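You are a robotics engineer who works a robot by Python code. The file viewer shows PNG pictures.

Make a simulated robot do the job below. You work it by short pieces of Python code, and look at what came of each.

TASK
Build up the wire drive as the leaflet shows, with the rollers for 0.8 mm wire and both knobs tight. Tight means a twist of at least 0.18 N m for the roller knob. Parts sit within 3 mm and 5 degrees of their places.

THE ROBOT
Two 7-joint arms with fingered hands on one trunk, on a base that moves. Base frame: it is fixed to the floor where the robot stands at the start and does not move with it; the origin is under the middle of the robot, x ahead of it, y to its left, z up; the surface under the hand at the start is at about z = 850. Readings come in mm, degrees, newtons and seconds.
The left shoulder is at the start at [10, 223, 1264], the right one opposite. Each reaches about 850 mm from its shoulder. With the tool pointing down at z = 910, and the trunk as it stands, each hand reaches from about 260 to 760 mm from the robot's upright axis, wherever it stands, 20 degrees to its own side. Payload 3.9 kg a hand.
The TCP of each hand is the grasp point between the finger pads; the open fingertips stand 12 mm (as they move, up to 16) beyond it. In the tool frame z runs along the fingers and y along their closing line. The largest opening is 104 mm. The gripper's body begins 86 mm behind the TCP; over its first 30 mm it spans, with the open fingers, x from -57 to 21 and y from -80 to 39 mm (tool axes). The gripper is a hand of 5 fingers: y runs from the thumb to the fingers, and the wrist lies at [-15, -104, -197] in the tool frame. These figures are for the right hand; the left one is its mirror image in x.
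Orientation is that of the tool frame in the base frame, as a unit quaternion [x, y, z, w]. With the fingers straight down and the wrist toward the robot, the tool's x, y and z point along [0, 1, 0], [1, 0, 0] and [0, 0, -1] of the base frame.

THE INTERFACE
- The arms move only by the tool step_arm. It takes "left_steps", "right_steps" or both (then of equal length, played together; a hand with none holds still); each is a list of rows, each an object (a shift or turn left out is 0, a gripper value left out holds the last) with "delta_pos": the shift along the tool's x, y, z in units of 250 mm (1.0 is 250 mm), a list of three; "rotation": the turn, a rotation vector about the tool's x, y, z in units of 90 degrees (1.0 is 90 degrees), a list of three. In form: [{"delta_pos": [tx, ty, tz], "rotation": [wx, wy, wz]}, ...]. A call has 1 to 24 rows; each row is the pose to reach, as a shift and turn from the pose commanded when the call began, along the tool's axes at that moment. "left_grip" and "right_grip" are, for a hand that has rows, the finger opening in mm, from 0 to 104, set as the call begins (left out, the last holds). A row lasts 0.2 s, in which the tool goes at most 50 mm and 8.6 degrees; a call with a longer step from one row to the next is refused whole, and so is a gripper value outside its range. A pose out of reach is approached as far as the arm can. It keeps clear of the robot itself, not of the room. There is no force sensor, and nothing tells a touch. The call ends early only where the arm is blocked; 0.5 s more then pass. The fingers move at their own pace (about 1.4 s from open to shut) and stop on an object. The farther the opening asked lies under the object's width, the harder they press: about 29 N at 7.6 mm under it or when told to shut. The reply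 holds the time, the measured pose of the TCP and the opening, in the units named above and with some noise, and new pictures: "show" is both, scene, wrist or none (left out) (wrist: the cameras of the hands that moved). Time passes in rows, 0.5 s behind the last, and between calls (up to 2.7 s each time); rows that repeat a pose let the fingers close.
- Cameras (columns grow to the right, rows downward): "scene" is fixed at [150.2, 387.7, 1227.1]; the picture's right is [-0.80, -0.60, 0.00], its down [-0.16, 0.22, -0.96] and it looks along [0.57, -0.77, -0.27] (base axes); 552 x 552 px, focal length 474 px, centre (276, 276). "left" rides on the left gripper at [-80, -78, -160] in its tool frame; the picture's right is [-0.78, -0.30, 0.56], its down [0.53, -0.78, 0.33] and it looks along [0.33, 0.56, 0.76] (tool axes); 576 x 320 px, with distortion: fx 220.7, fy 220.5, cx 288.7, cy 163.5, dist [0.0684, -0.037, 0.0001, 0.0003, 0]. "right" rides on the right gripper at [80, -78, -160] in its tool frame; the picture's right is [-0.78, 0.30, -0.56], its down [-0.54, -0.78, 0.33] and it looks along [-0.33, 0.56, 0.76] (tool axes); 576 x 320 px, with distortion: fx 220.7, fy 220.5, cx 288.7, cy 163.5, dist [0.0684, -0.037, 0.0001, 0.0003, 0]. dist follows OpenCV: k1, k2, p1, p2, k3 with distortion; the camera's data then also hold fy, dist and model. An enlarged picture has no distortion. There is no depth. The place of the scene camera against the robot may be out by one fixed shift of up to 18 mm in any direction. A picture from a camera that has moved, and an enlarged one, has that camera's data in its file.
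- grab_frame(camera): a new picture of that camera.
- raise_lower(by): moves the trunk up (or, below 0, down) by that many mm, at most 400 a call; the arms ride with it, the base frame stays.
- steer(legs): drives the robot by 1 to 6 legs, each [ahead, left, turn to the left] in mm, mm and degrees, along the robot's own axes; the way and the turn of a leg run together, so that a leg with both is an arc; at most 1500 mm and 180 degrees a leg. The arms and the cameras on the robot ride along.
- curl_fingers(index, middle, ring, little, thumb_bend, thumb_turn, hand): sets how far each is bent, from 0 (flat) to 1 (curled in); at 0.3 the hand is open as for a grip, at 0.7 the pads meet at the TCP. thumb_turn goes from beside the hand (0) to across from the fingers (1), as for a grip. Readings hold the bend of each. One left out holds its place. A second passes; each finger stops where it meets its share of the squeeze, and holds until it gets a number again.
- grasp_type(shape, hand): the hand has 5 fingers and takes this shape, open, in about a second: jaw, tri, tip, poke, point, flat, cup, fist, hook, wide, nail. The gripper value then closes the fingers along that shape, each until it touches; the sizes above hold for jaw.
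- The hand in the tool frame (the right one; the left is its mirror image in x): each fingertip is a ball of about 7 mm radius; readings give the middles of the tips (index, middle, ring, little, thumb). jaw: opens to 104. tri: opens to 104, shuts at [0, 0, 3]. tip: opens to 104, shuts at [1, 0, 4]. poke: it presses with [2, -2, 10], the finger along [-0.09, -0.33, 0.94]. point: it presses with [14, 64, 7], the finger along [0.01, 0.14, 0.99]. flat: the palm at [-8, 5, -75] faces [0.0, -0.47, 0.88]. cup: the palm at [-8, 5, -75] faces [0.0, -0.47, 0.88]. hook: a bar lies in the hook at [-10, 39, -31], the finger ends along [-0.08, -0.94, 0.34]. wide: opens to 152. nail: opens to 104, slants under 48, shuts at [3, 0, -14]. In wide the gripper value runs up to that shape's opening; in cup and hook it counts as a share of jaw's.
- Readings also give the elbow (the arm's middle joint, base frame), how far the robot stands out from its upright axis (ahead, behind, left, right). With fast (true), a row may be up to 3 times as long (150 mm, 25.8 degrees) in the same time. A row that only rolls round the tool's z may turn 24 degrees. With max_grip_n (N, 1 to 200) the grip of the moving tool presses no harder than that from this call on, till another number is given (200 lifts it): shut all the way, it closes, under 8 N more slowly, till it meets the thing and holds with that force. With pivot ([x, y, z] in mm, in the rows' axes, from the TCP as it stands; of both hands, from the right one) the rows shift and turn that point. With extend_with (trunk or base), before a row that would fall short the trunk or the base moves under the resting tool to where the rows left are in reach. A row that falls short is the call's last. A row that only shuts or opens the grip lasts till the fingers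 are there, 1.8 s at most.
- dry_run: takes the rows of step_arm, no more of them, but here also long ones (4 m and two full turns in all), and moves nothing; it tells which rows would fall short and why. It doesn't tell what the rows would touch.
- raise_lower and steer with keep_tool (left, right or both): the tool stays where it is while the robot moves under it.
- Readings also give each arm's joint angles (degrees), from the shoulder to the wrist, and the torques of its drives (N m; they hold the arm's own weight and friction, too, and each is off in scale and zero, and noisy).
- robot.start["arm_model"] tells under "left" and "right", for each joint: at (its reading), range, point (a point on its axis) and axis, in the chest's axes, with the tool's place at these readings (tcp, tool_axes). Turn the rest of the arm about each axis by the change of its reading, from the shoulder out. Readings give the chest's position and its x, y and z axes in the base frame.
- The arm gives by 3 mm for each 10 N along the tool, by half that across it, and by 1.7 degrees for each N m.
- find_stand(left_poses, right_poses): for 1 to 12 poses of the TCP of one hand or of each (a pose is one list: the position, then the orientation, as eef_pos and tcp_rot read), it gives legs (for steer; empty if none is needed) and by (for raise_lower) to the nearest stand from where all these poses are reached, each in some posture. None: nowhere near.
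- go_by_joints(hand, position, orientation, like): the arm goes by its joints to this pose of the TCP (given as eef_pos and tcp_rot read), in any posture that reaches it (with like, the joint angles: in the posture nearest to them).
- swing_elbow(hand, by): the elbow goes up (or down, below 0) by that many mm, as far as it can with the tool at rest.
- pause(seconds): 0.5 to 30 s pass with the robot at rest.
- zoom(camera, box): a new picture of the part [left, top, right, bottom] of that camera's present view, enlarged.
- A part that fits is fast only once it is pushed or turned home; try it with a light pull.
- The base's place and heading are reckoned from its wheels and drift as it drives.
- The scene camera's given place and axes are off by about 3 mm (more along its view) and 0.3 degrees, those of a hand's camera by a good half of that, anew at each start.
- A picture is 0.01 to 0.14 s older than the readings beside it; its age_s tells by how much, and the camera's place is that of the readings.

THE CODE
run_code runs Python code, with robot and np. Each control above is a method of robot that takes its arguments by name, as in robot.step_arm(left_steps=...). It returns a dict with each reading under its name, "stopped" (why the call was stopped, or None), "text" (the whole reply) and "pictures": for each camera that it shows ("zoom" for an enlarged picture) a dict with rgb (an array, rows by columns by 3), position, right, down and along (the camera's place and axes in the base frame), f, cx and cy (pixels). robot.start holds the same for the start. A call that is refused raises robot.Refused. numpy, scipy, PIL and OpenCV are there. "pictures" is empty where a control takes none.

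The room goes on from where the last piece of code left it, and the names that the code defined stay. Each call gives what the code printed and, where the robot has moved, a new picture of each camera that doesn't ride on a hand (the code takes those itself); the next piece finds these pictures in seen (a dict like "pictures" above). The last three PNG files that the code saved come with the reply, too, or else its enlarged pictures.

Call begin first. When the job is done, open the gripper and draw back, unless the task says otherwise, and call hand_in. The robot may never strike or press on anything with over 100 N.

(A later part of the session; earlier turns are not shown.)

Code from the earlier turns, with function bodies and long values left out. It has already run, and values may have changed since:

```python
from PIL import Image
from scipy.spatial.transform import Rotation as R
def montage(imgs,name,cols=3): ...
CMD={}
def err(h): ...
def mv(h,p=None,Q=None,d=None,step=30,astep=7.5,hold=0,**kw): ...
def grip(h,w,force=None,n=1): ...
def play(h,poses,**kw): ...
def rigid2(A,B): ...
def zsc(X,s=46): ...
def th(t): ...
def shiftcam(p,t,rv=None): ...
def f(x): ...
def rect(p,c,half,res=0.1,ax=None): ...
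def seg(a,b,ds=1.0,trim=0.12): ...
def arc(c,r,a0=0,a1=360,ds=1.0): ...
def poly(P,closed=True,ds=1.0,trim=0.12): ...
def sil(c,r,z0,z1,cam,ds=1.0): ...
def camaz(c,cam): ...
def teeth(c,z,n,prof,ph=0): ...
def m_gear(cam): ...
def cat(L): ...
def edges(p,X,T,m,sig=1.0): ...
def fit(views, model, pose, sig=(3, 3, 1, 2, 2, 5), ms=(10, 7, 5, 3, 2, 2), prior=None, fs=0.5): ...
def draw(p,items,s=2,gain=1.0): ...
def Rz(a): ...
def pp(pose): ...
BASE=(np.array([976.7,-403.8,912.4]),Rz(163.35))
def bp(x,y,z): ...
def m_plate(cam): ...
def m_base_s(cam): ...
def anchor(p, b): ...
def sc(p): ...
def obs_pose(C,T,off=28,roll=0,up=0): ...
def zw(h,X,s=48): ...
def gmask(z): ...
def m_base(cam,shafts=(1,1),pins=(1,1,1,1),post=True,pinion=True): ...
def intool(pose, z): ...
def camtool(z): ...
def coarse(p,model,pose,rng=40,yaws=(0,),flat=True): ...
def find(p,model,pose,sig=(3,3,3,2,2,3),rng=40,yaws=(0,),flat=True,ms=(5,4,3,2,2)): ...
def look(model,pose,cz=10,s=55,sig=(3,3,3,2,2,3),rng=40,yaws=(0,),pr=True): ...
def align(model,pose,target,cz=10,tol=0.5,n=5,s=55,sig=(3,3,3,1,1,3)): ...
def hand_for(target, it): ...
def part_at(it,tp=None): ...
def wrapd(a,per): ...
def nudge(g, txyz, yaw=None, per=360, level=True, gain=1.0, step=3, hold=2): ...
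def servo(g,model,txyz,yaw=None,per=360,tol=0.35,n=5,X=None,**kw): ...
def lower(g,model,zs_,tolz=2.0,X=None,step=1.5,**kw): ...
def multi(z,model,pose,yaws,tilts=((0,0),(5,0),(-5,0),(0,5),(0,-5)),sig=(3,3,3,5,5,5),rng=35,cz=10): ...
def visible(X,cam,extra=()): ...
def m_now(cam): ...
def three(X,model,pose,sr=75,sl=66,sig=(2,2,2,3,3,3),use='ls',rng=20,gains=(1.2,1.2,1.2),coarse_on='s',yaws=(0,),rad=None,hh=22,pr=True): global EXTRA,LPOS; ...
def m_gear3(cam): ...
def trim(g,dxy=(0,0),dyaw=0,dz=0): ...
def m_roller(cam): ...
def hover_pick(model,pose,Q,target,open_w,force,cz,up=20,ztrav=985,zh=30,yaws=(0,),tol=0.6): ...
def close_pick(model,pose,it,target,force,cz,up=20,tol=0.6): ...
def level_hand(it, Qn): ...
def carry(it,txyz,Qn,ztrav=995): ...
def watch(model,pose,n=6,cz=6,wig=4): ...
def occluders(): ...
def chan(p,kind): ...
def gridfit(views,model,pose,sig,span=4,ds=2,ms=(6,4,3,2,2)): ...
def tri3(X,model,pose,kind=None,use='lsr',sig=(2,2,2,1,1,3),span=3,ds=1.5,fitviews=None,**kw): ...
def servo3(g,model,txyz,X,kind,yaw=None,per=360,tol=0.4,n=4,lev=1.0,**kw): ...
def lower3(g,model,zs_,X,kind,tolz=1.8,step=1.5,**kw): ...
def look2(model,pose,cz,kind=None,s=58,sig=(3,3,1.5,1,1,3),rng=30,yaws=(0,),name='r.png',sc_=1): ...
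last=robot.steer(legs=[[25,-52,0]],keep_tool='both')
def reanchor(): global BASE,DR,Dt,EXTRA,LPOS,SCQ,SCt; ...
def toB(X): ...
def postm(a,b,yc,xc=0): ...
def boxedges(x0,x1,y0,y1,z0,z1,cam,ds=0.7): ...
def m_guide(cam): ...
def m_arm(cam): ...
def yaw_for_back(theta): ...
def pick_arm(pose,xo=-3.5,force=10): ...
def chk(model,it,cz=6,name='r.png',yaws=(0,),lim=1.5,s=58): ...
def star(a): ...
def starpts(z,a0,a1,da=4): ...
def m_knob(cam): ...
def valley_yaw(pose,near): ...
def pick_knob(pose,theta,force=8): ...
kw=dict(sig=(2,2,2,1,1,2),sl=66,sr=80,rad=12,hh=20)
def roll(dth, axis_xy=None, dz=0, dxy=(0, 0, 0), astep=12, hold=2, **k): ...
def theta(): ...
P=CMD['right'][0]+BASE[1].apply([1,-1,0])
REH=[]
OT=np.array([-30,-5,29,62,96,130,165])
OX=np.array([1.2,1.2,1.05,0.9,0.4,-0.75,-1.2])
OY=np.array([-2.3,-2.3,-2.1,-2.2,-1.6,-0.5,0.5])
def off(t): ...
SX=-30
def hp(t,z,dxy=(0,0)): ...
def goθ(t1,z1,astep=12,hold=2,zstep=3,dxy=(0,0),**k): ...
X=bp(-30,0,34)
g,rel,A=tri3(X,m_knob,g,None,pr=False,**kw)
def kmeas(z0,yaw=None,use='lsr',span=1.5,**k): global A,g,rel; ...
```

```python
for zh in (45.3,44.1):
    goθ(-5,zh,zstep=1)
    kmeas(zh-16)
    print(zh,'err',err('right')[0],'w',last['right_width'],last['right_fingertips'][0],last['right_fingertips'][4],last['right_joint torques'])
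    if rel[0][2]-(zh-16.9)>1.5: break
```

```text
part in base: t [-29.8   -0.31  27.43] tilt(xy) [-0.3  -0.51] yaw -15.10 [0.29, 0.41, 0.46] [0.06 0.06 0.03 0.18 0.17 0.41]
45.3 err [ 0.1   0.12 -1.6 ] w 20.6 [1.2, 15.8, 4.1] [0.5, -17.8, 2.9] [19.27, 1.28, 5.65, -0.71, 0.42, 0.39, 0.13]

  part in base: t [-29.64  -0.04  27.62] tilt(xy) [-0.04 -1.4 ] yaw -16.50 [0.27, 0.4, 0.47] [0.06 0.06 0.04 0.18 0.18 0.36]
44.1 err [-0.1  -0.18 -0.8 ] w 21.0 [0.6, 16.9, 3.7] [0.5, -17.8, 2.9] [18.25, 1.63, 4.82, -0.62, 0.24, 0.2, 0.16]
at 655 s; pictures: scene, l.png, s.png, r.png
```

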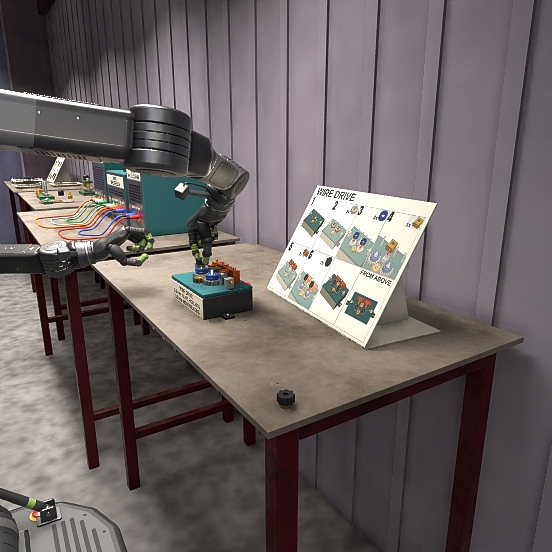

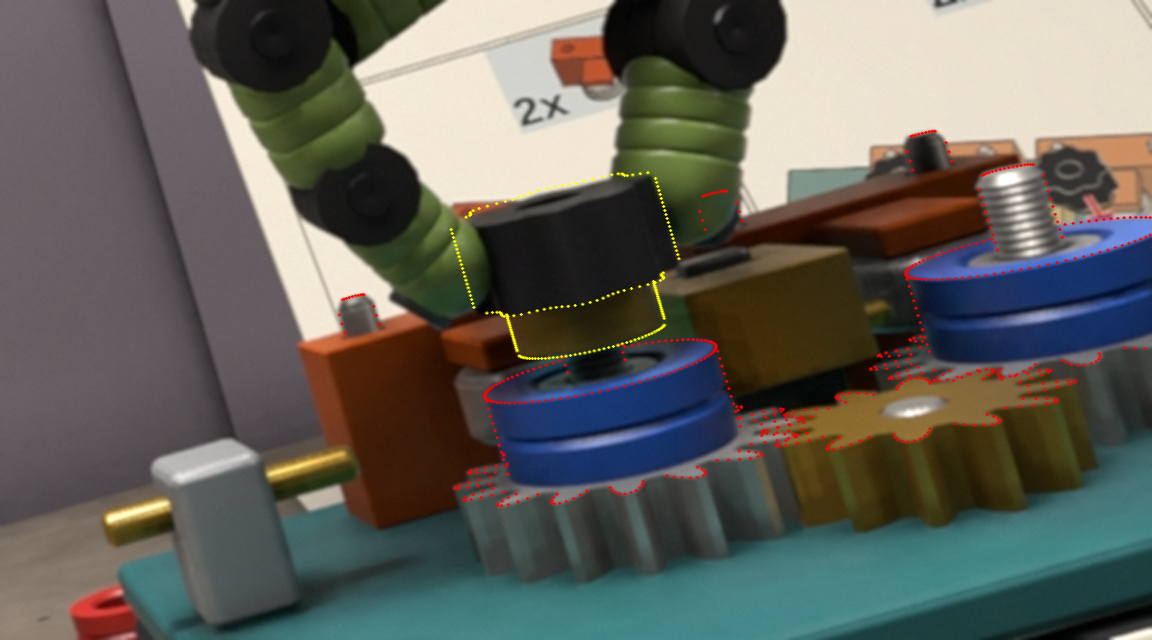

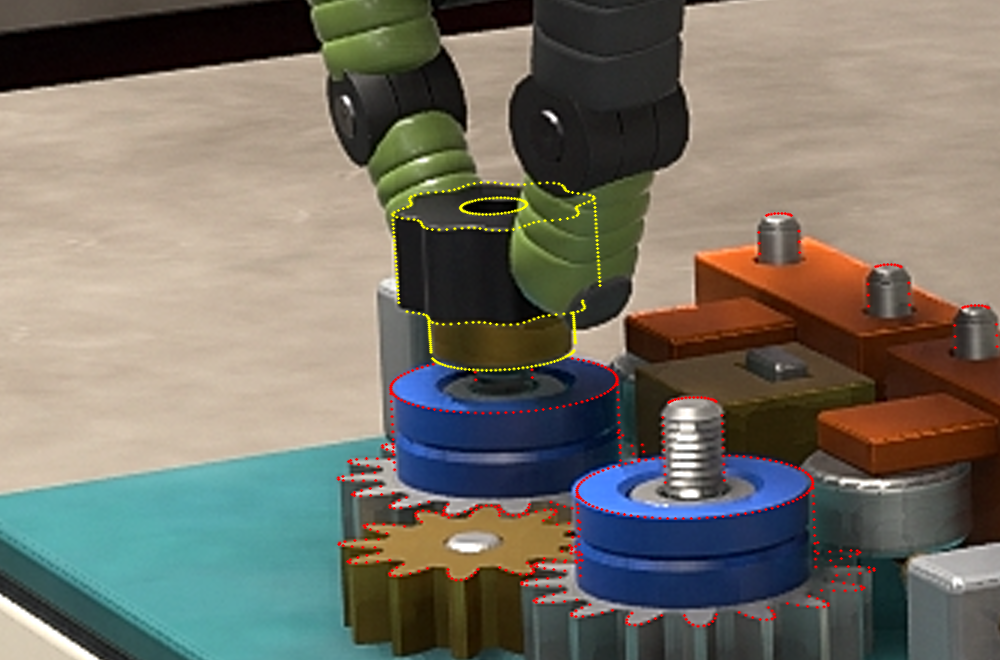

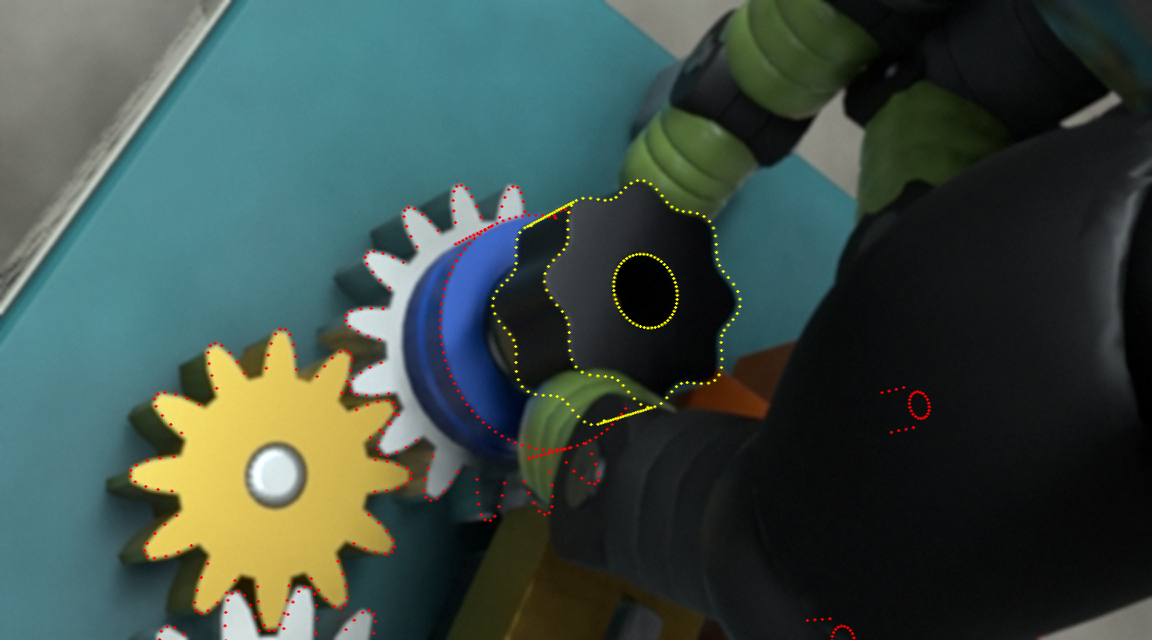

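```python
goθ(-5,45,zstep=1,hold=0)
grip('right',34,n=3)
goθ(-5,48,zstep=1.5)
kmeas(27); print(last['right_fingertips'])
```

```text
grip 34 -> 34.0 [0.56, 0.93, 0.95, 0.96, 0.56, 1.0] [[-0.1, 24.2, 4.7], [-8.9, -4.6, -46.3], [-24.8, -6.5, -56.2], [-36.3, -7.8, -62.8], [0.6, -24.4, 2.5]]

  part in base: t [-29.65  -0.27  27.45] tilt(xy) [-0.3  -0.61] yaw -16.38 [0.3, 0.56, 0.55] [0.05 0.05 0.03 0.17 0.16 0.34]
[[-0.1, 24.2, 4.7], [-8.9, -4.6, -46.3], [-25.2, -6.6, -55.3], [-36.3, -7.8, -62.8], [0.6, -24.4, 2.5]]
at 658 s; pictures: scene, l.png, s.png, r.png
```

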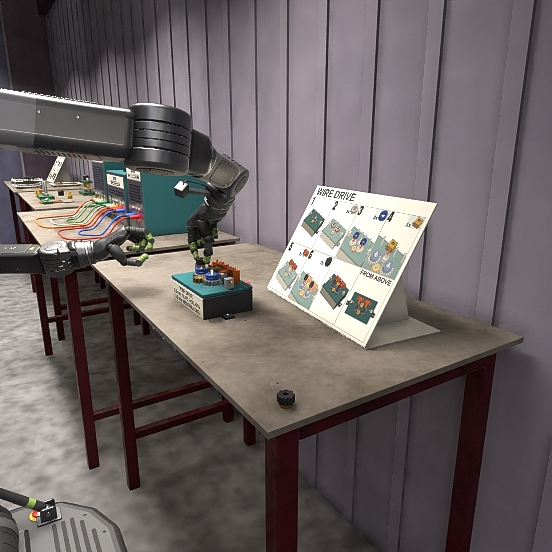

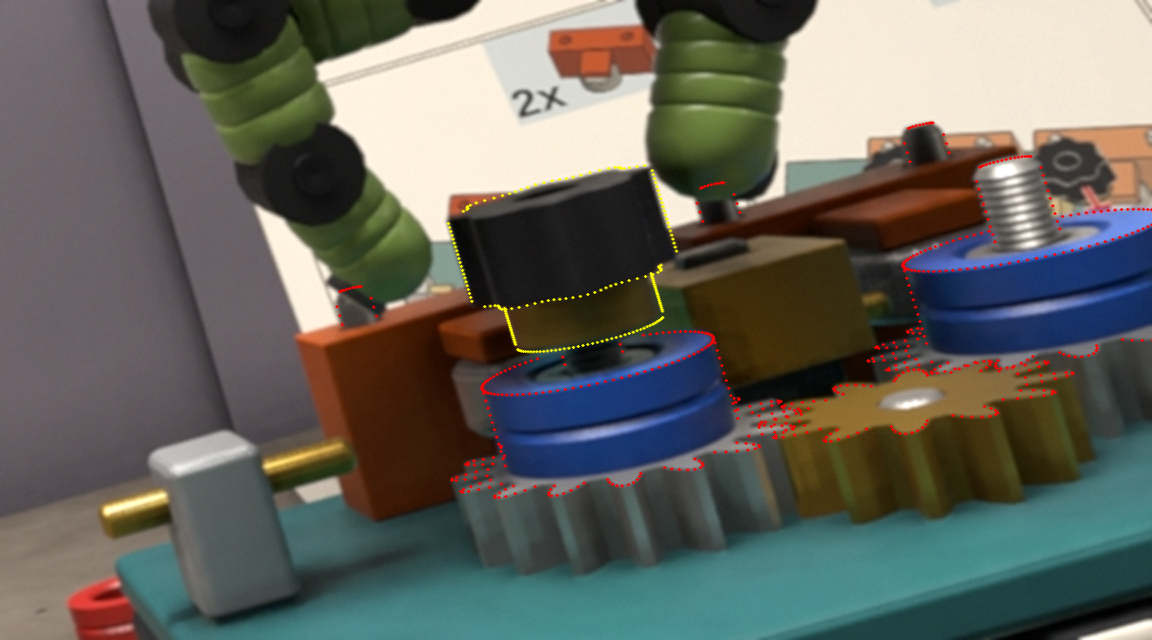

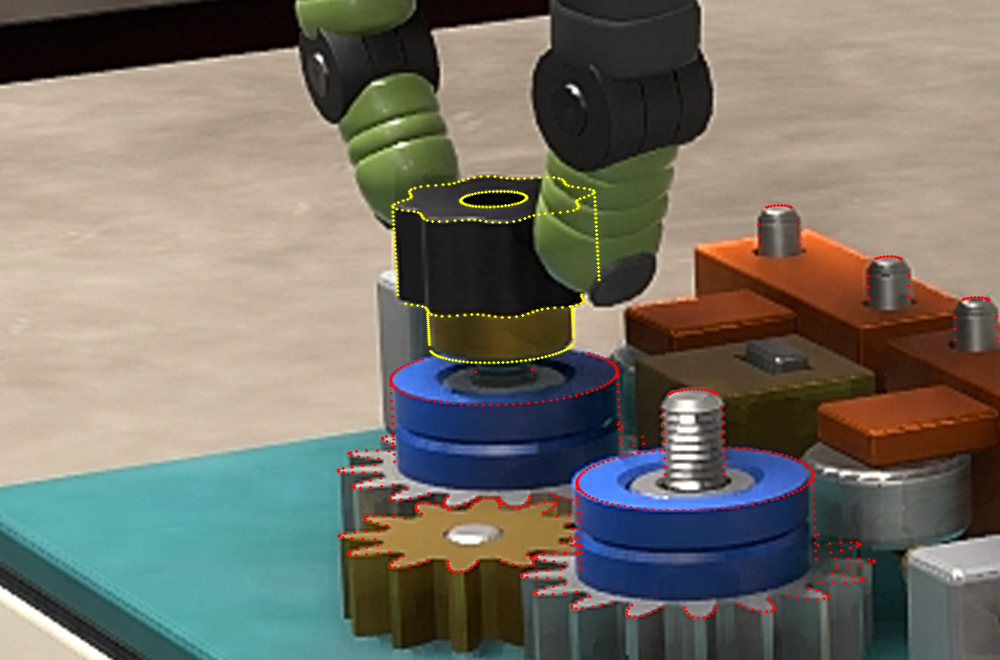

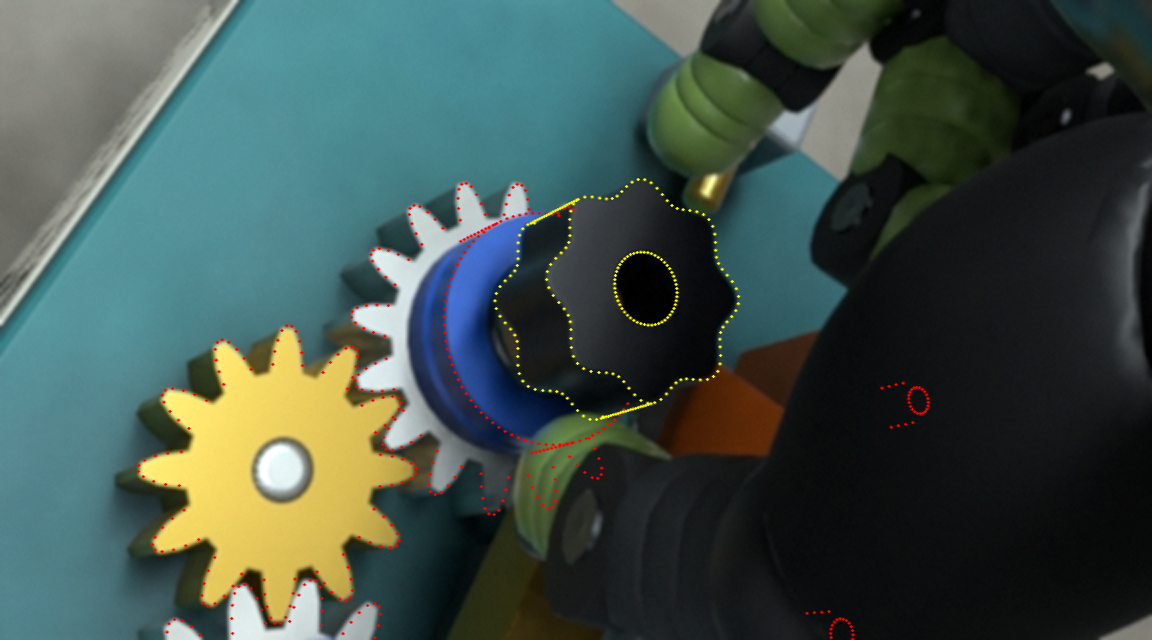

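```python
def kyaw():
    xa=rel[1].apply([1,0,0]); return np.degrees(np.arctan2(xa[1],xa[0]))
def valley_theta(near): return near+wrapd(-5-(kyaw()+19.3)-near,45)
TQ=[]
def stroke(zk,near=-5,dth=135,force=8,astep=11.25,dzh=17.5,zmin=43,back=True,dz=-0.5):
    t0=valley_theta(near); zh=max(zk+dzh,zmin)
    goθ(t0,zh,astep=15,hold=1)
    grip('right',0,force=force,n=3)
    y0=kyaw()
    goθ(t0+dth,max(zh+dz,zmin),astep=astep,hold=2)
    print('end θ',round(theta(),1),'w',last['right_width'],'err',err('right'),'tips',last['right_fingertips'][0],last['right_fingertips'][4],'tq',last['right_joint torques'])
    TQ.append((theta(),last['right_joint angles'],last['right_joint torques']))
    kmeas(zk+dz,yaw=y0-dth)
    print('knob turned',round(wrapd(y0-kyaw()-dth,45)+dth,1))
stroke(27.45)
```

```text
grip 0 -> 21.6 [0.62, 0.97, 0.99, 1.0, 0.62, 1.0] [[0.9, 16.8, 4.0], [-9.3, -4.0, -53.3], [-25.5, -7.1, -60.9], [-35.6, -8.6, -67.1], [-0.9, -19.5, 2.5]]
end θ 127.1 w 21.1 err (array([ 0.38,  0.95, -0.55]), array([-0.2 ,  0.36,  0.42])) tips [0.2, 16.0, 4.9] [-0.9, -19.5, 2.5] tq [16.96, -0.67, 5.31, -0.96, -0.61, -0.24, 0.25]

  part in base: t [-29.81  -0.06  27.02] tilt(xy) [0.1  0.27] yaw -148.79 [0.32, 0.53, 0.41] [0.05 0.05 0.03 0.16 0.16 0.35]
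knob turned 132.4
at 664 s; pictures: scene, l.png, s.png, r.png
```

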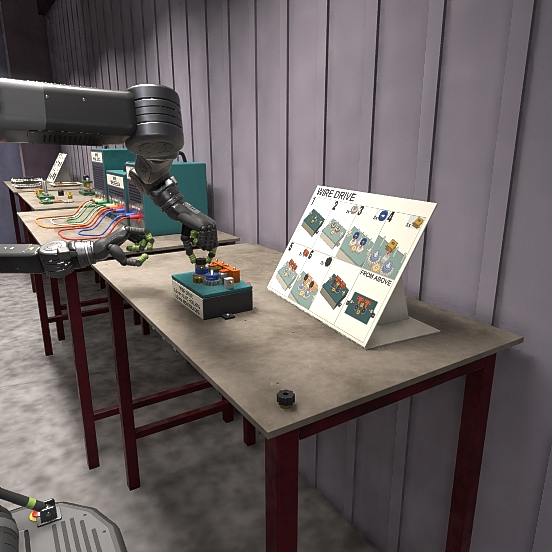

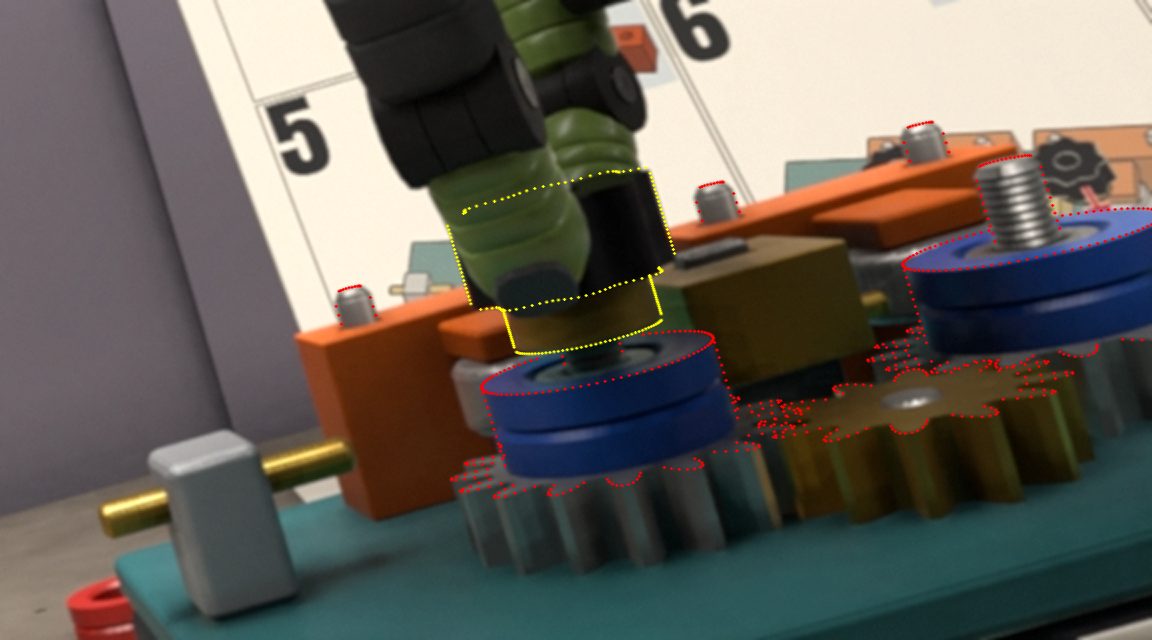

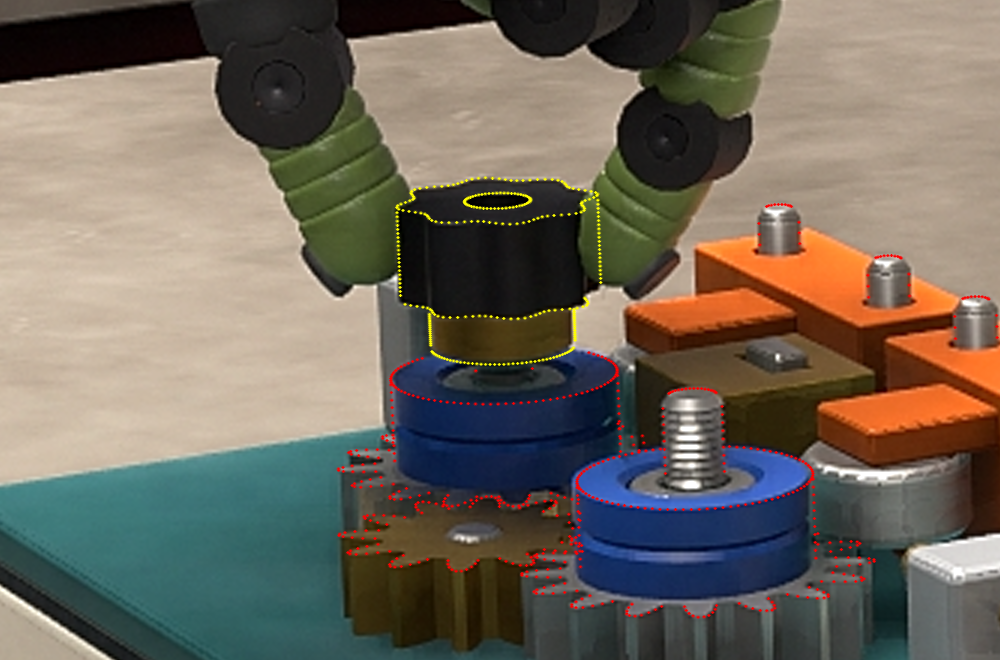

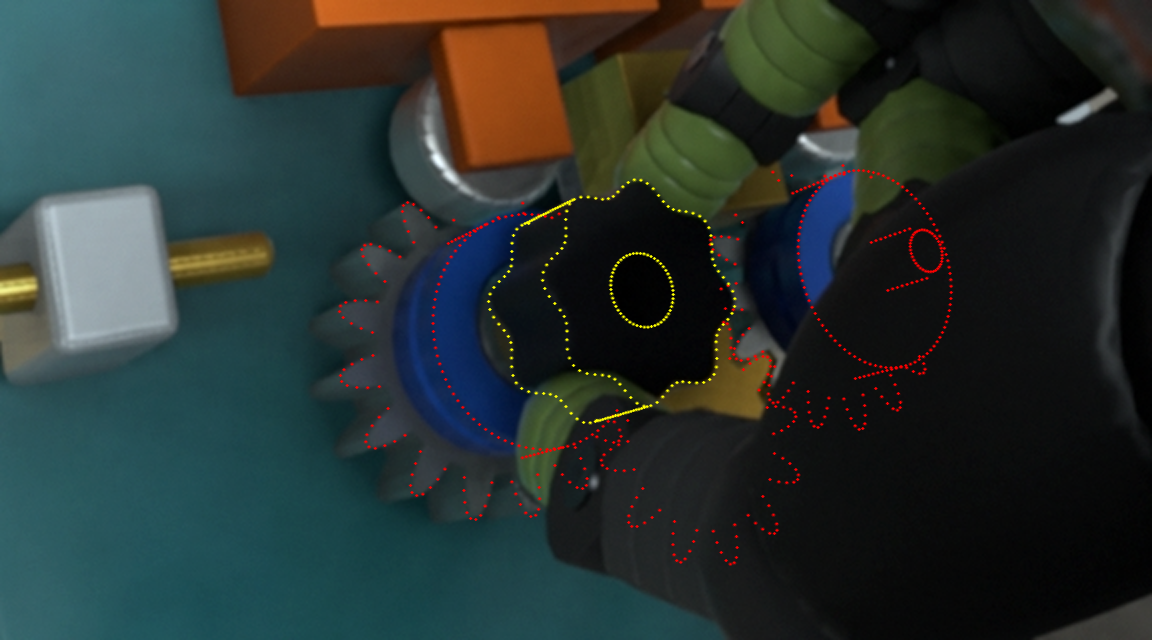

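```python
KLOG=[27.45,27.02]
def reset_stroke(zk,near=-5,w=35):
    grip('right',w,n=2)
    y0=kyaw()
    goθ(valley_theta(near),max(zk+18,43.5),astep=16,hold=2)
    kmeas(zk,yaw=y0); print('   back: knob yaw change',round(wrapd(y0-kyaw(),45),1),'tq',last['right_joint torques'])
    return rel[0][2]
zk=27.02
for i in range(4):
    z=reset_stroke(zk); KLOG.append(z)
    stroke(z); zk=rel[0][2]; KLOG.append(zk)
print(np.round(KLOG,2))
```

```text
grip 35 -> 35.7 [0.56, 0.93, 0.95, 0.97, 0.55, 1.0] [[0.4, 24.6, 4.7], [-9.0, -3.7, -48.0], [-25.8, -7.1, -56.3], [-37.1, -7.9, -63.1], [-0.1, -25.9, 3.3]]

  part in base: t [-29.83  -0.28  26.96] tilt(xy) [-0.05 -0.31] yaw -148.83 [0.42, 0.55, 0.6] [0.05 0.05 0.03 0.15 0.14 0.33]
   back: knob yaw change 0.0 tq [19.07, 0.06, 4.92, 0.45, 0.49, 0.25, 0.23]
grip 0 -> 19.1 [0.62, 0.99, 1.0, 1.0, 0.61, 1.0] [[-0.4, 16.3, 4.1], [-7.8, -3.1, -55.6], [-25.3, -5.2, -63.9], [-35.8, -6.4, -69.2], [-0.5, -19.5, 2.9]]
end θ 124.5 w 19.4 err (array([-1.28,  0.15,  0.14]), array([-0.31,  0.15,  0.07])) tips [1.1, 15.5, 4.0] [-0.2, -19.6, 3.2] tq [16.43, -0.99, 4.91, -0.48, -0.53, -0.07, 0.22]

  part in base: t [-29.81  -0.17  26.56] tilt(xy) [0.1  0.52] yaw 77.08 [0.42, 0.61, 0.4] [0.05 0.05 0.02 0.16 0.15 0.36]
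knob turned 134.1
grip 35 -> 35.0 [0.55, 0.93, 0.96, 0.97, 0.56, 1.0] [[0.2, 25.2, 4.5], [-8.8, -4.6, -46.9], [-24.9, -5.9, -55.4], [-36.7, -7.7, -63.0], [-0.4, -26.6, 3.2]]

  part in base: t [-29.86  -0.16  26.49] tilt(xy) [ 0.09 -0.27] yaw 75.25 [0.45, 0.59, 0.67] [0.04 0.05 0.03 0.15 0.14 0.3 ]
   back: knob yaw change 1.8 tq [19.24, -0.12, 4.94, 0.01, 0.53, 0.13, 0.22]
grip 0 -> 21.2 [0.62, 0.97, 0.98, 1.0, 0.61, 1.0] [[0.0, 16.4, 4.3], [-7.4, -2.8, -52.6], [-24.8, -7.3, -59.7], [-36.7, -7.4, -66.5], [0.6, -18.7, 3.5]]
end θ 125.5 w 21.3 err (array([-1.16,  1.22,  0.41]), array([ 0.05, -0.15,  0.07])) tips [0.0, 16.4, 4.3] [0.5, -19.0, 2.9] tq [17.38, -0.74, 5.09, 0.26, -0.47, -0.18, 0.18]

  part in base: t [-29.83  -0.08  26.06] tilt(xy) [-0.23  0.15] yaw -55.72 [0.3, 0.59, 0.48] [0.04 0.05 0.02 0.15 0.15 0.35]
knob turned 131.0
grip 35 -> 34.7 [0.56, 0.93, 0.96, 0.96, 0.56, 1.0] [[-0.2, 25.0, 3.9], [-8.9, -4.4, -47.5], [-25.5, -7.6, -57.1], [-36.0, -7.1, -62.4], [-0.2, -25.3, 2.3]]

  part in base: t [-29.77  -0.25  26.04] tilt(xy) [ 0.22 -0.42] yaw -53.84 [0.43, 0.61, 0.6] [0.05 0.05 0.03 0.15 0.14 0.31]
   back: knob yaw change -1.9 tq [19.31, -0.13, 5.02, 0.15, 0.58, 0.03, 0.19]
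grip 0 -> 23.1 [0.63, 0.97, 0.99, 1.0, 0.6, 1.0] [[-0.3, 16.5, 3.7], [-9.2, -3.7, -53.6], [-23.9, -7.2, -61.8], [-35.6, -7.2, -66.9], [0.4, -18.5, 1.9]]
end θ 119.5 w 20.4 err (array([ 0.11, -0.64, -0.94]), array([-0.06,  0.15,  0.1 ])) tips [-0.3, 16.5, 3.7] [0.1, -19.0, 3.1] tq [16.16, -1.27, 4.8, -0.39, -0.39, -0.08, 0.19]

  part in base: t [-29.8   -0.17  25.65] tilt(xy) [-0.19  0.23] yaw 176.64 [0.41, 0.62, 0.43] [0.05 0.05 0.02 0.17 0.15 0.35]
knob turned 129.5
grip 35 -> 34.3 [0.56, 0.93, 0.95, 0.97, 0.57, 1.0] [[-0.4, 24.8, 4.3], [-8.5, -3.9, -46.8], [-25.3, -7.1, -54.9], [-37.1, -7.7, -63.0], [0.5, -25.9, 2.8]]

  part in base: t [-29.81  -0.06  25.61] tilt(xy) [ 0.13 -0.41] yaw 176.64 [0.43, 0.6, 0.68] [0.04 0.04 0.03 0.14 0.13 0.29]
   back: knob yaw change 0.0 tq [18.42, -0.32, 4.74, 0.3, 0.73, -0.08, 0.17]
grip 0 -> 19.3 [0.62, 0.99, 1.0, 1.0, 0.62, 1.0] [[-0.8, 17.0, 4.6], [-8.7, -4.1, -56.7], [-23.7, -6.1, -64.2], [-35.1, -8.2, -68.3], [-0.5, -18.1, 3.3]]
end θ 114.1 w 18.9 err (array([ 0.08, -0.12, -1.7 ]), array([0.01, 0.36, 0.18])) tips [-0.8, 17.0, 4.6] [-0.5, -18.1, 3.3] tq [18.46, -0.04, 6.27, 0.66, -0.59, -0.11, 0.2]

  part in base: t [-29.83  -0.35  25.22] tilt(xy) [0.18 0.05] yaw 44.24 [0.39, 0.62, 0.5] [0.05 0.05 0.02 0.16 0.14 0.33]
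knob turned 132.4
[27.45 27.02 26.96 26.56 26.49 26.06 26.04 25.65 25.61 25.22]
at 703 s; pictures: scene, l.png, s.png, r.png
```

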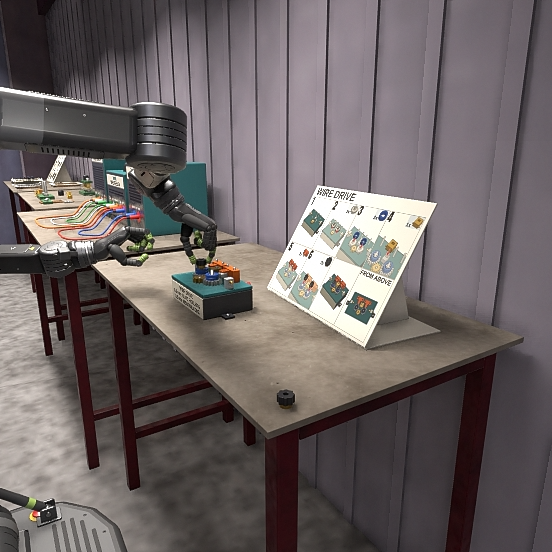

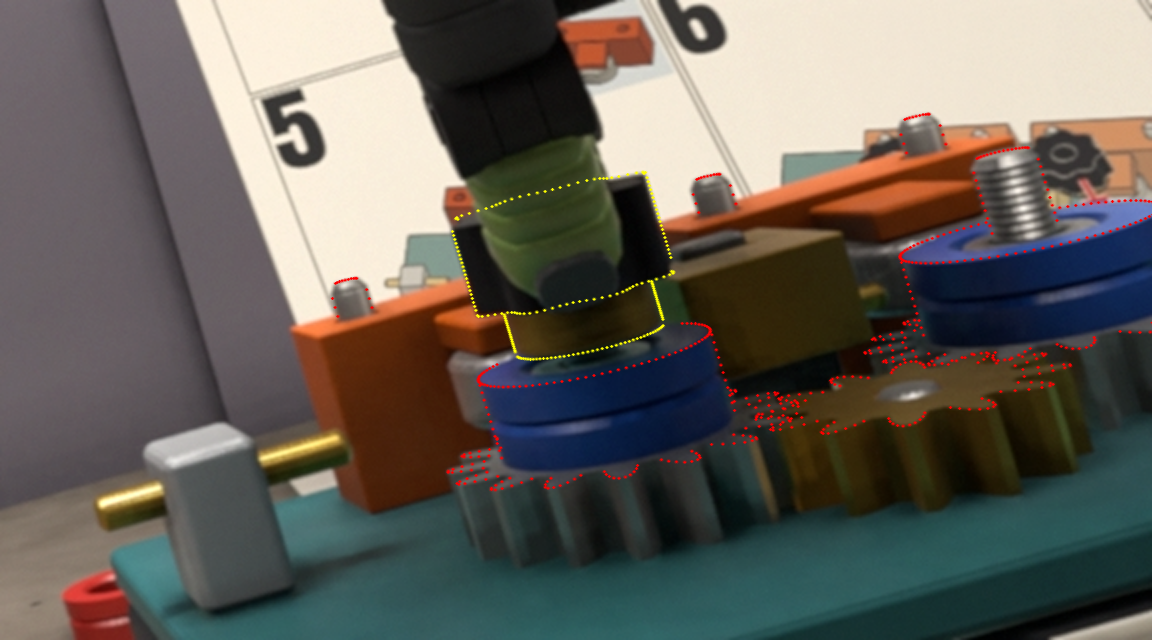

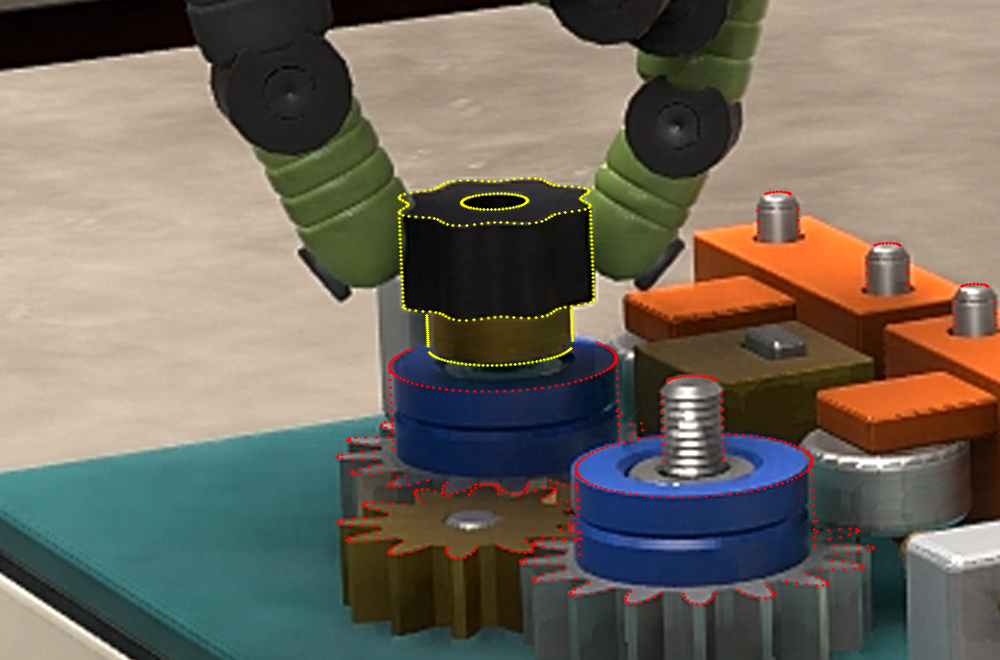

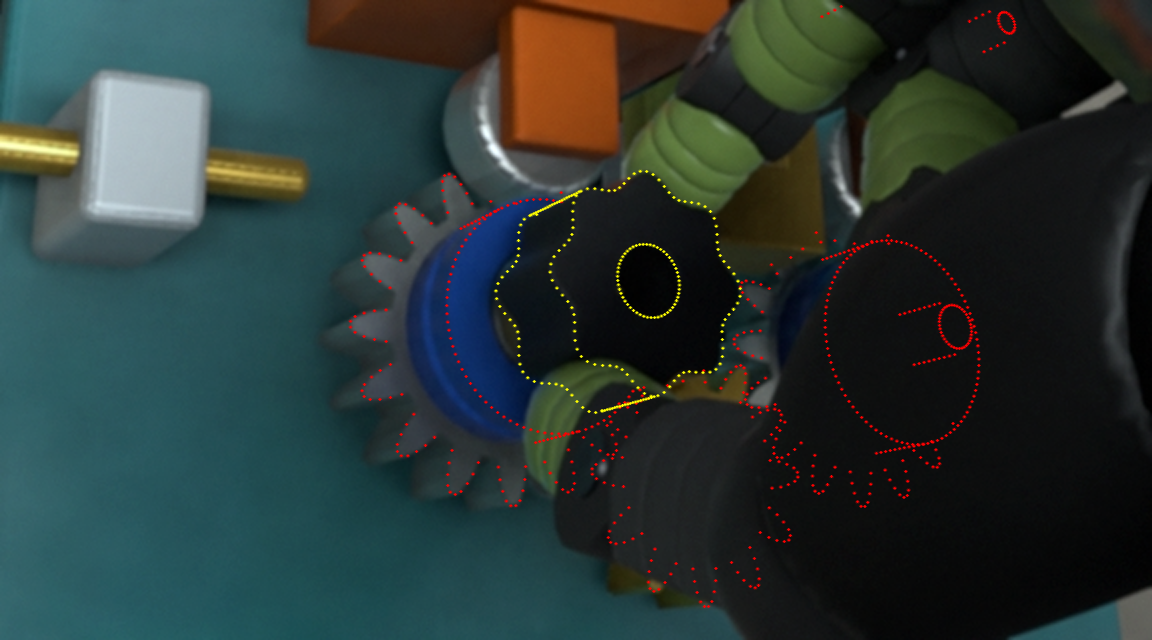

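```python
for i in range(4):
    z=reset_stroke(zk,near=0); KLOG.append(z)
    y0=kyaw(); stroke(z,near=0); zk=rel[0][2]; KLOG.append(zk)
    if z-zk<0.3 or abs(wrapd(y0-kyaw()-135,45))>8: print('resisting?'); break
print(np.round(KLOG,2))
```

```text
grip 35 -> 35.2 [0.56, 0.93, 0.95, 0.97, 0.57, 1.0] [[-0.2, 25.0, 3.4], [-8.9, -4.1, -48.2], [-25.4, -7.6, -55.8], [-37.0, -8.1, -62.6], [0.6, -24.8, 2.7]]

  part in base: t [-29.88  -0.35  25.1 ] tilt(xy) [ 0.23 -0.19] yaw 43.71 [0.49, 0.34, 0.62] [0.04 0.05 0.03 0.16 0.14 0.27]
   back: knob yaw change 0.5 tq [17.86, 0.02, 5.47, -0.46, 0.09, 0.55, 0.22]
grip 0 -> 19.6 [0.61, 0.99, 1.0, 1.0, 0.62, 1.0] [[0.4, 16.5, 3.6], [-8.9, -3.0, -55.7], [-24.5, -5.6, -62.9], [-37.0, -7.3, -68.0], [-0.1, -18.6, 3.0]]
end θ 157.0 w 18.7 err (array([-0.05,  0.09, -0.4 ]), array([0.07, 0.25, 0.12])) tips [0.9, 15.8, 4.4] [-0.1, -18.6, 3.0] tq [18.36, 0.55, 4.16, -0.9, -0.81, -0.59, 0.24]

  part in base: t [-29.84   0.02  24.75] tilt(xy) [ 0.26 -0.1 ] yaw -87.17 [0.36, 0.46, 0.37] [0.05 0.06 0.03 0.16 0.16 0.37]
knob turned 130.9
grip 35 -> 34.0 [0.55, 0.93, 0.96, 0.97, 0.56, 1.0] [[-0.1, 25.1, 4.9], [-8.2, -4.7, -47.0], [-25.2, -6.4, -56.8], [-37.7, -7.7, -63.1], [-0.5, -25.8, 3.6]]

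  part in base: t [-29.73  -0.06  24.83] tilt(xy) [-0.11 -1.3 ] yaw -87.31 [0.4, 0.27, 0.68] [0.05 0.05 0.04 0.17 0.15 0.27]
   back: knob yaw change 0.1 tq [18.45, 0.03, 5.43, -0.11, 0.13, 0.59, 0.22]
grip 0 -> 18.0 [0.62, 0.98, 1.0, 1.0, 0.62, 1.0] [[-0.3, 16.4, 5.1], [-8.0, -3.6, -54.3], [-24.9, -7.3, -62.5], [-36.1, -8.0, -68.0], [0.2, -19.5, 3.3]]
end θ 153.0 w 17.5 err (array([-0.36, -0.28,  0.  ]), array([-0.04,  0.48,  0.38])) tips [0.9, 16.0, 4.3] [0.2, -19.5, 3.3] tq [18.12, -1.5, 4.95, -0.24, -0.75, -0.34, 0.35]

  part in base: t [-29.82   0.06  24.27] tilt(xy) [ 0.32 -0.08] yaw 140.53 [0.28, 0.46, 0.42] [0.05 0.06 0.03 0.17 0.18 0.37]
knob turned 132.2
grip 35 -> 35.5 [0.56, 0.93, 0.96, 0.97, 0.57, 1.0] [[1.1, 25.0, 4.0], [-9.1, -3.7, -47.4], [-25.2, -5.7, -56.6], [-37.4, -7.3, -63.4], [0.1, -25.2, 2.8]]

  part in base: t [-29.77  -0.18  24.08] tilt(xy) [-0.28 -0.51] yaw 140.84 [0.43, 0.3, 0.71] [0.05 0.05 0.03 0.16 0.15 0.25]
   back: knob yaw change -0.3 tq [17.89, -0.06, 5.47, -0.59, 0.17, 0.46, 0.21]
grip 0 -> 18.1 [0.62, 0.99, 1.0, 1.0, 0.62, 1.0] [[0.9, 15.7, 4.1], [-9.2, -3.7, -56.1], [-24.8, -6.3, -62.7], [-36.7, -7.4, -69.2], [-0.2, -19.5, 3.2]]
end θ 149.9 w 17.1 err (array([-0.27, -0.29,  0.6 ]), array([0.11, 0.5 , 0.32])) tips [0.0, 16.4, 4.1] [-0.2, -19.5, 3.2] tq [18.23, 0.03, 4.63, -0.18, -0.69, -0.45, 0.2]

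  part in base: t [-29.67   0.35  23.9 ] tilt(xy) [ 0.2  -0.84] yaw 8.38 [0.34, 0.45, 0.46] [0.05 0.06 0.03 0.18 0.17 0.37]
knob turned 132.5
resisting?
[27.45 27.02 26.96 26.56 26.49 26.06 26.04 25.65 25.61 25.22 25.1  24.75 24.83 24.27 24.08 23.9 ]
at 732 s; pictures: scene, l.png, s.png, r.png
```

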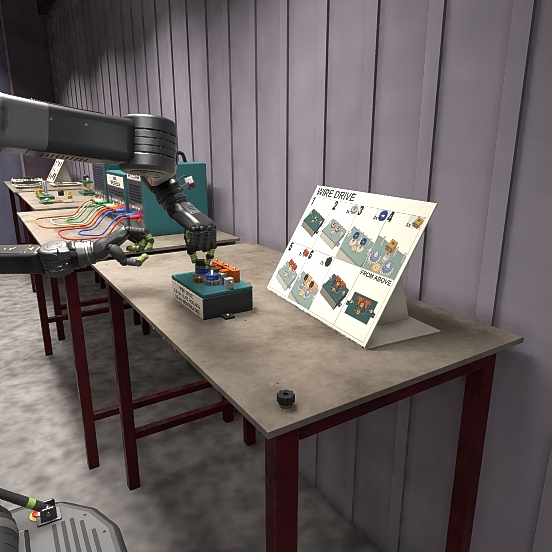

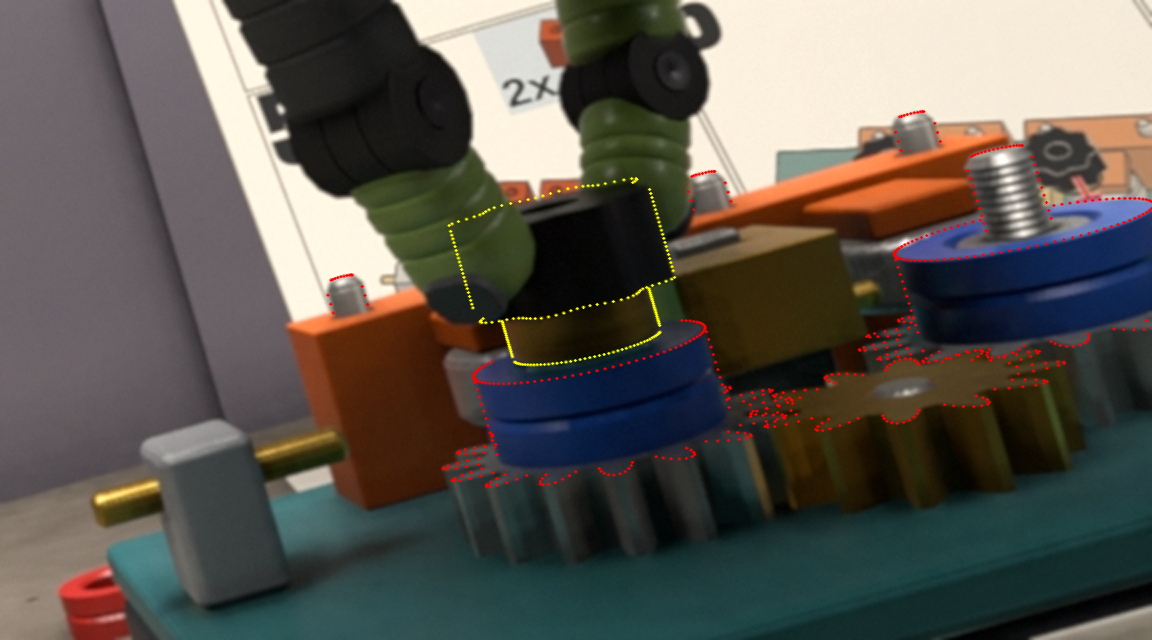

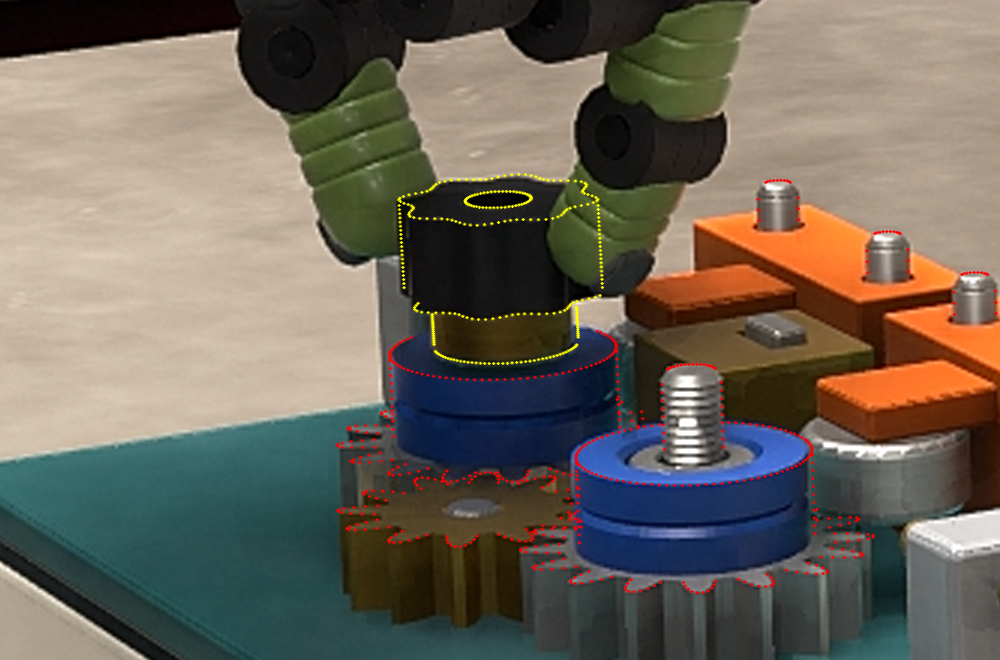

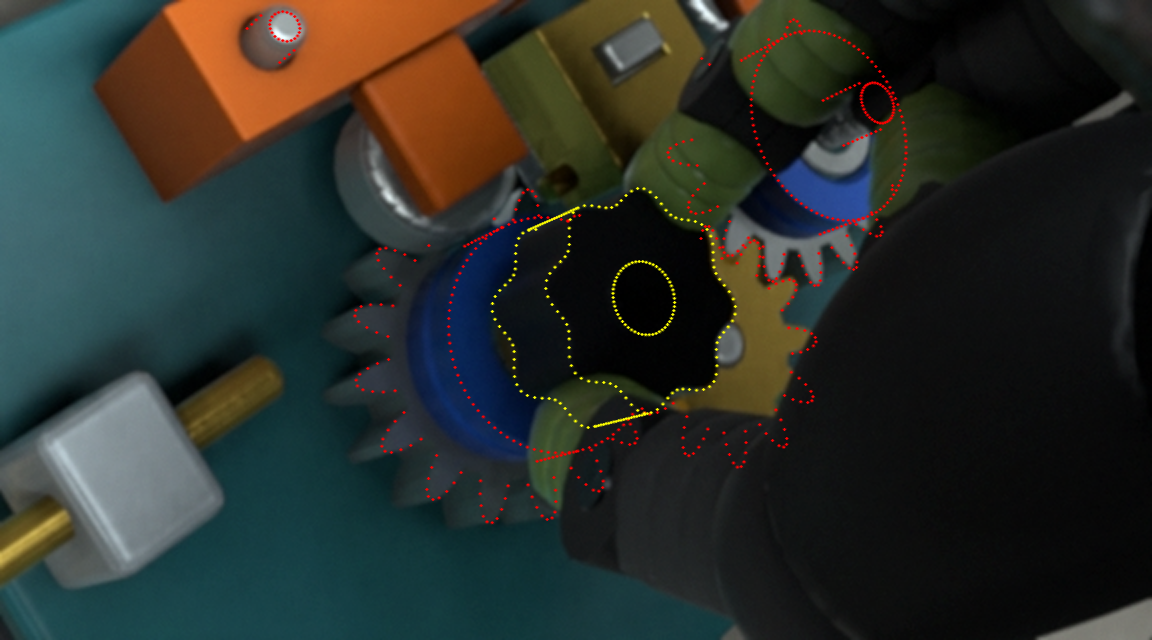

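```python
AM=robot.start['arm_model']['right']
def jac(rep):
    q=np.array(rep['right_joint angles'],float); dq=np.radians(q-np.array(AM['at']))
    pts=np.array(AM['point'],float); ax=np.array(AM['axis'],float); tcp=np.array(AM['tcp'],float)
    for i in range(7):
        Rr=R.from_rotvec(ax[i]/np.linalg.norm(ax[i])*dq[i]); c=pts[i].copy()
        for j in range(i+1,7): pts[j]=c+Rr.apply(pts[j]-c); ax[j]=Rr.apply(ax[j])
        tcp=c+Rr.apply(tcp-c)
    C=np.array(rep['chest axes']).T
    J=np.zeros((6,7))
    for i in range(7): J[:3,i]=C@np.cross(ax[i],(tcp-pts[i])/1000); J[3:,i]=C@ax[i]
    return J, C@tcp+np.array(rep['chest position'])
def tq(n=8):
    T=[]
    for i in range(n):
        r=robot.pause(seconds=0.5); T.append(r['right_joint torques'])
    T=np.array(T); return T.mean(0),T.std(0),r
J,tcp=jac(last); print(tcp,last['right_eef_pos']); print(np.round(J,3))
r=robot.zoom(camera='right',box=[200,100,400,220]); print([k for k in r])
m,s,r=tq(8); print(m,s)
z=reset_stroke(23.8,near=-5); print(theta())
m,s,r=tq(8); print(m,s)
```

```text
[1005.29 -409.09  956.57] [1003.4, -411.6, 956.0]
[[-0.1  -0.56  0.21  0.27  0.1   0.17 -0.  ]
 [-0.29 -0.02 -0.12  0.16  0.18 -0.13 -0.04]
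 [ 0.49 -0.03  0.22 -0.   -0.09 -0.06  0.01]
 [-0.95  0.04 -0.36  0.12  0.81 -0.41 -0.59]
 [ 0.32  0.13 -0.92 -0.2  -0.54 -0.79 -0.14]
 [ 0.   -0.99 -0.14  0.97 -0.21  0.45 -0.79]]
['stopped', 'text', '2.68 times; it has an f, cx and cy of its own', 'pictures']
[18.08 -0.42  4.61 -0.27 -0.67 -0.47  0.26] [0.09 0.1  0.09 0.09 0.02 0.03 0.01]
grip 35 -> 32.4 [0.55, 0.93, 0.95, 0.97, 0.57, 1.0] [[-0.2, 25.8, 4.6], [-8.1, -3.5, -47.4], [-24.3, -6.7, -55.7], [-36.2, -8.8, -61.1], [-0.3, -24.8, 2.9]]

  part in base: t [-29.73  -0.09  23.8 ] tilt(xy) [-0.14 -0.99] yaw 7.29 [0.47, 0.35, 0.61] [0.05 0.05 0.04 0.19 0.15 0.26]
   back: knob yaw change 1.1 tq [17.98, 0.02, 5.42, -0.33, 0.24, 0.5, 0.24]
12.315737749593666
[17.95  0.49  5.58 -0.14  0.3   0.47  0.19] [0.14 0.11 0.06 0.08 0.02 0.02 0.02]
at 745 s; pictures: scene, l.png, s.png, r.png
```

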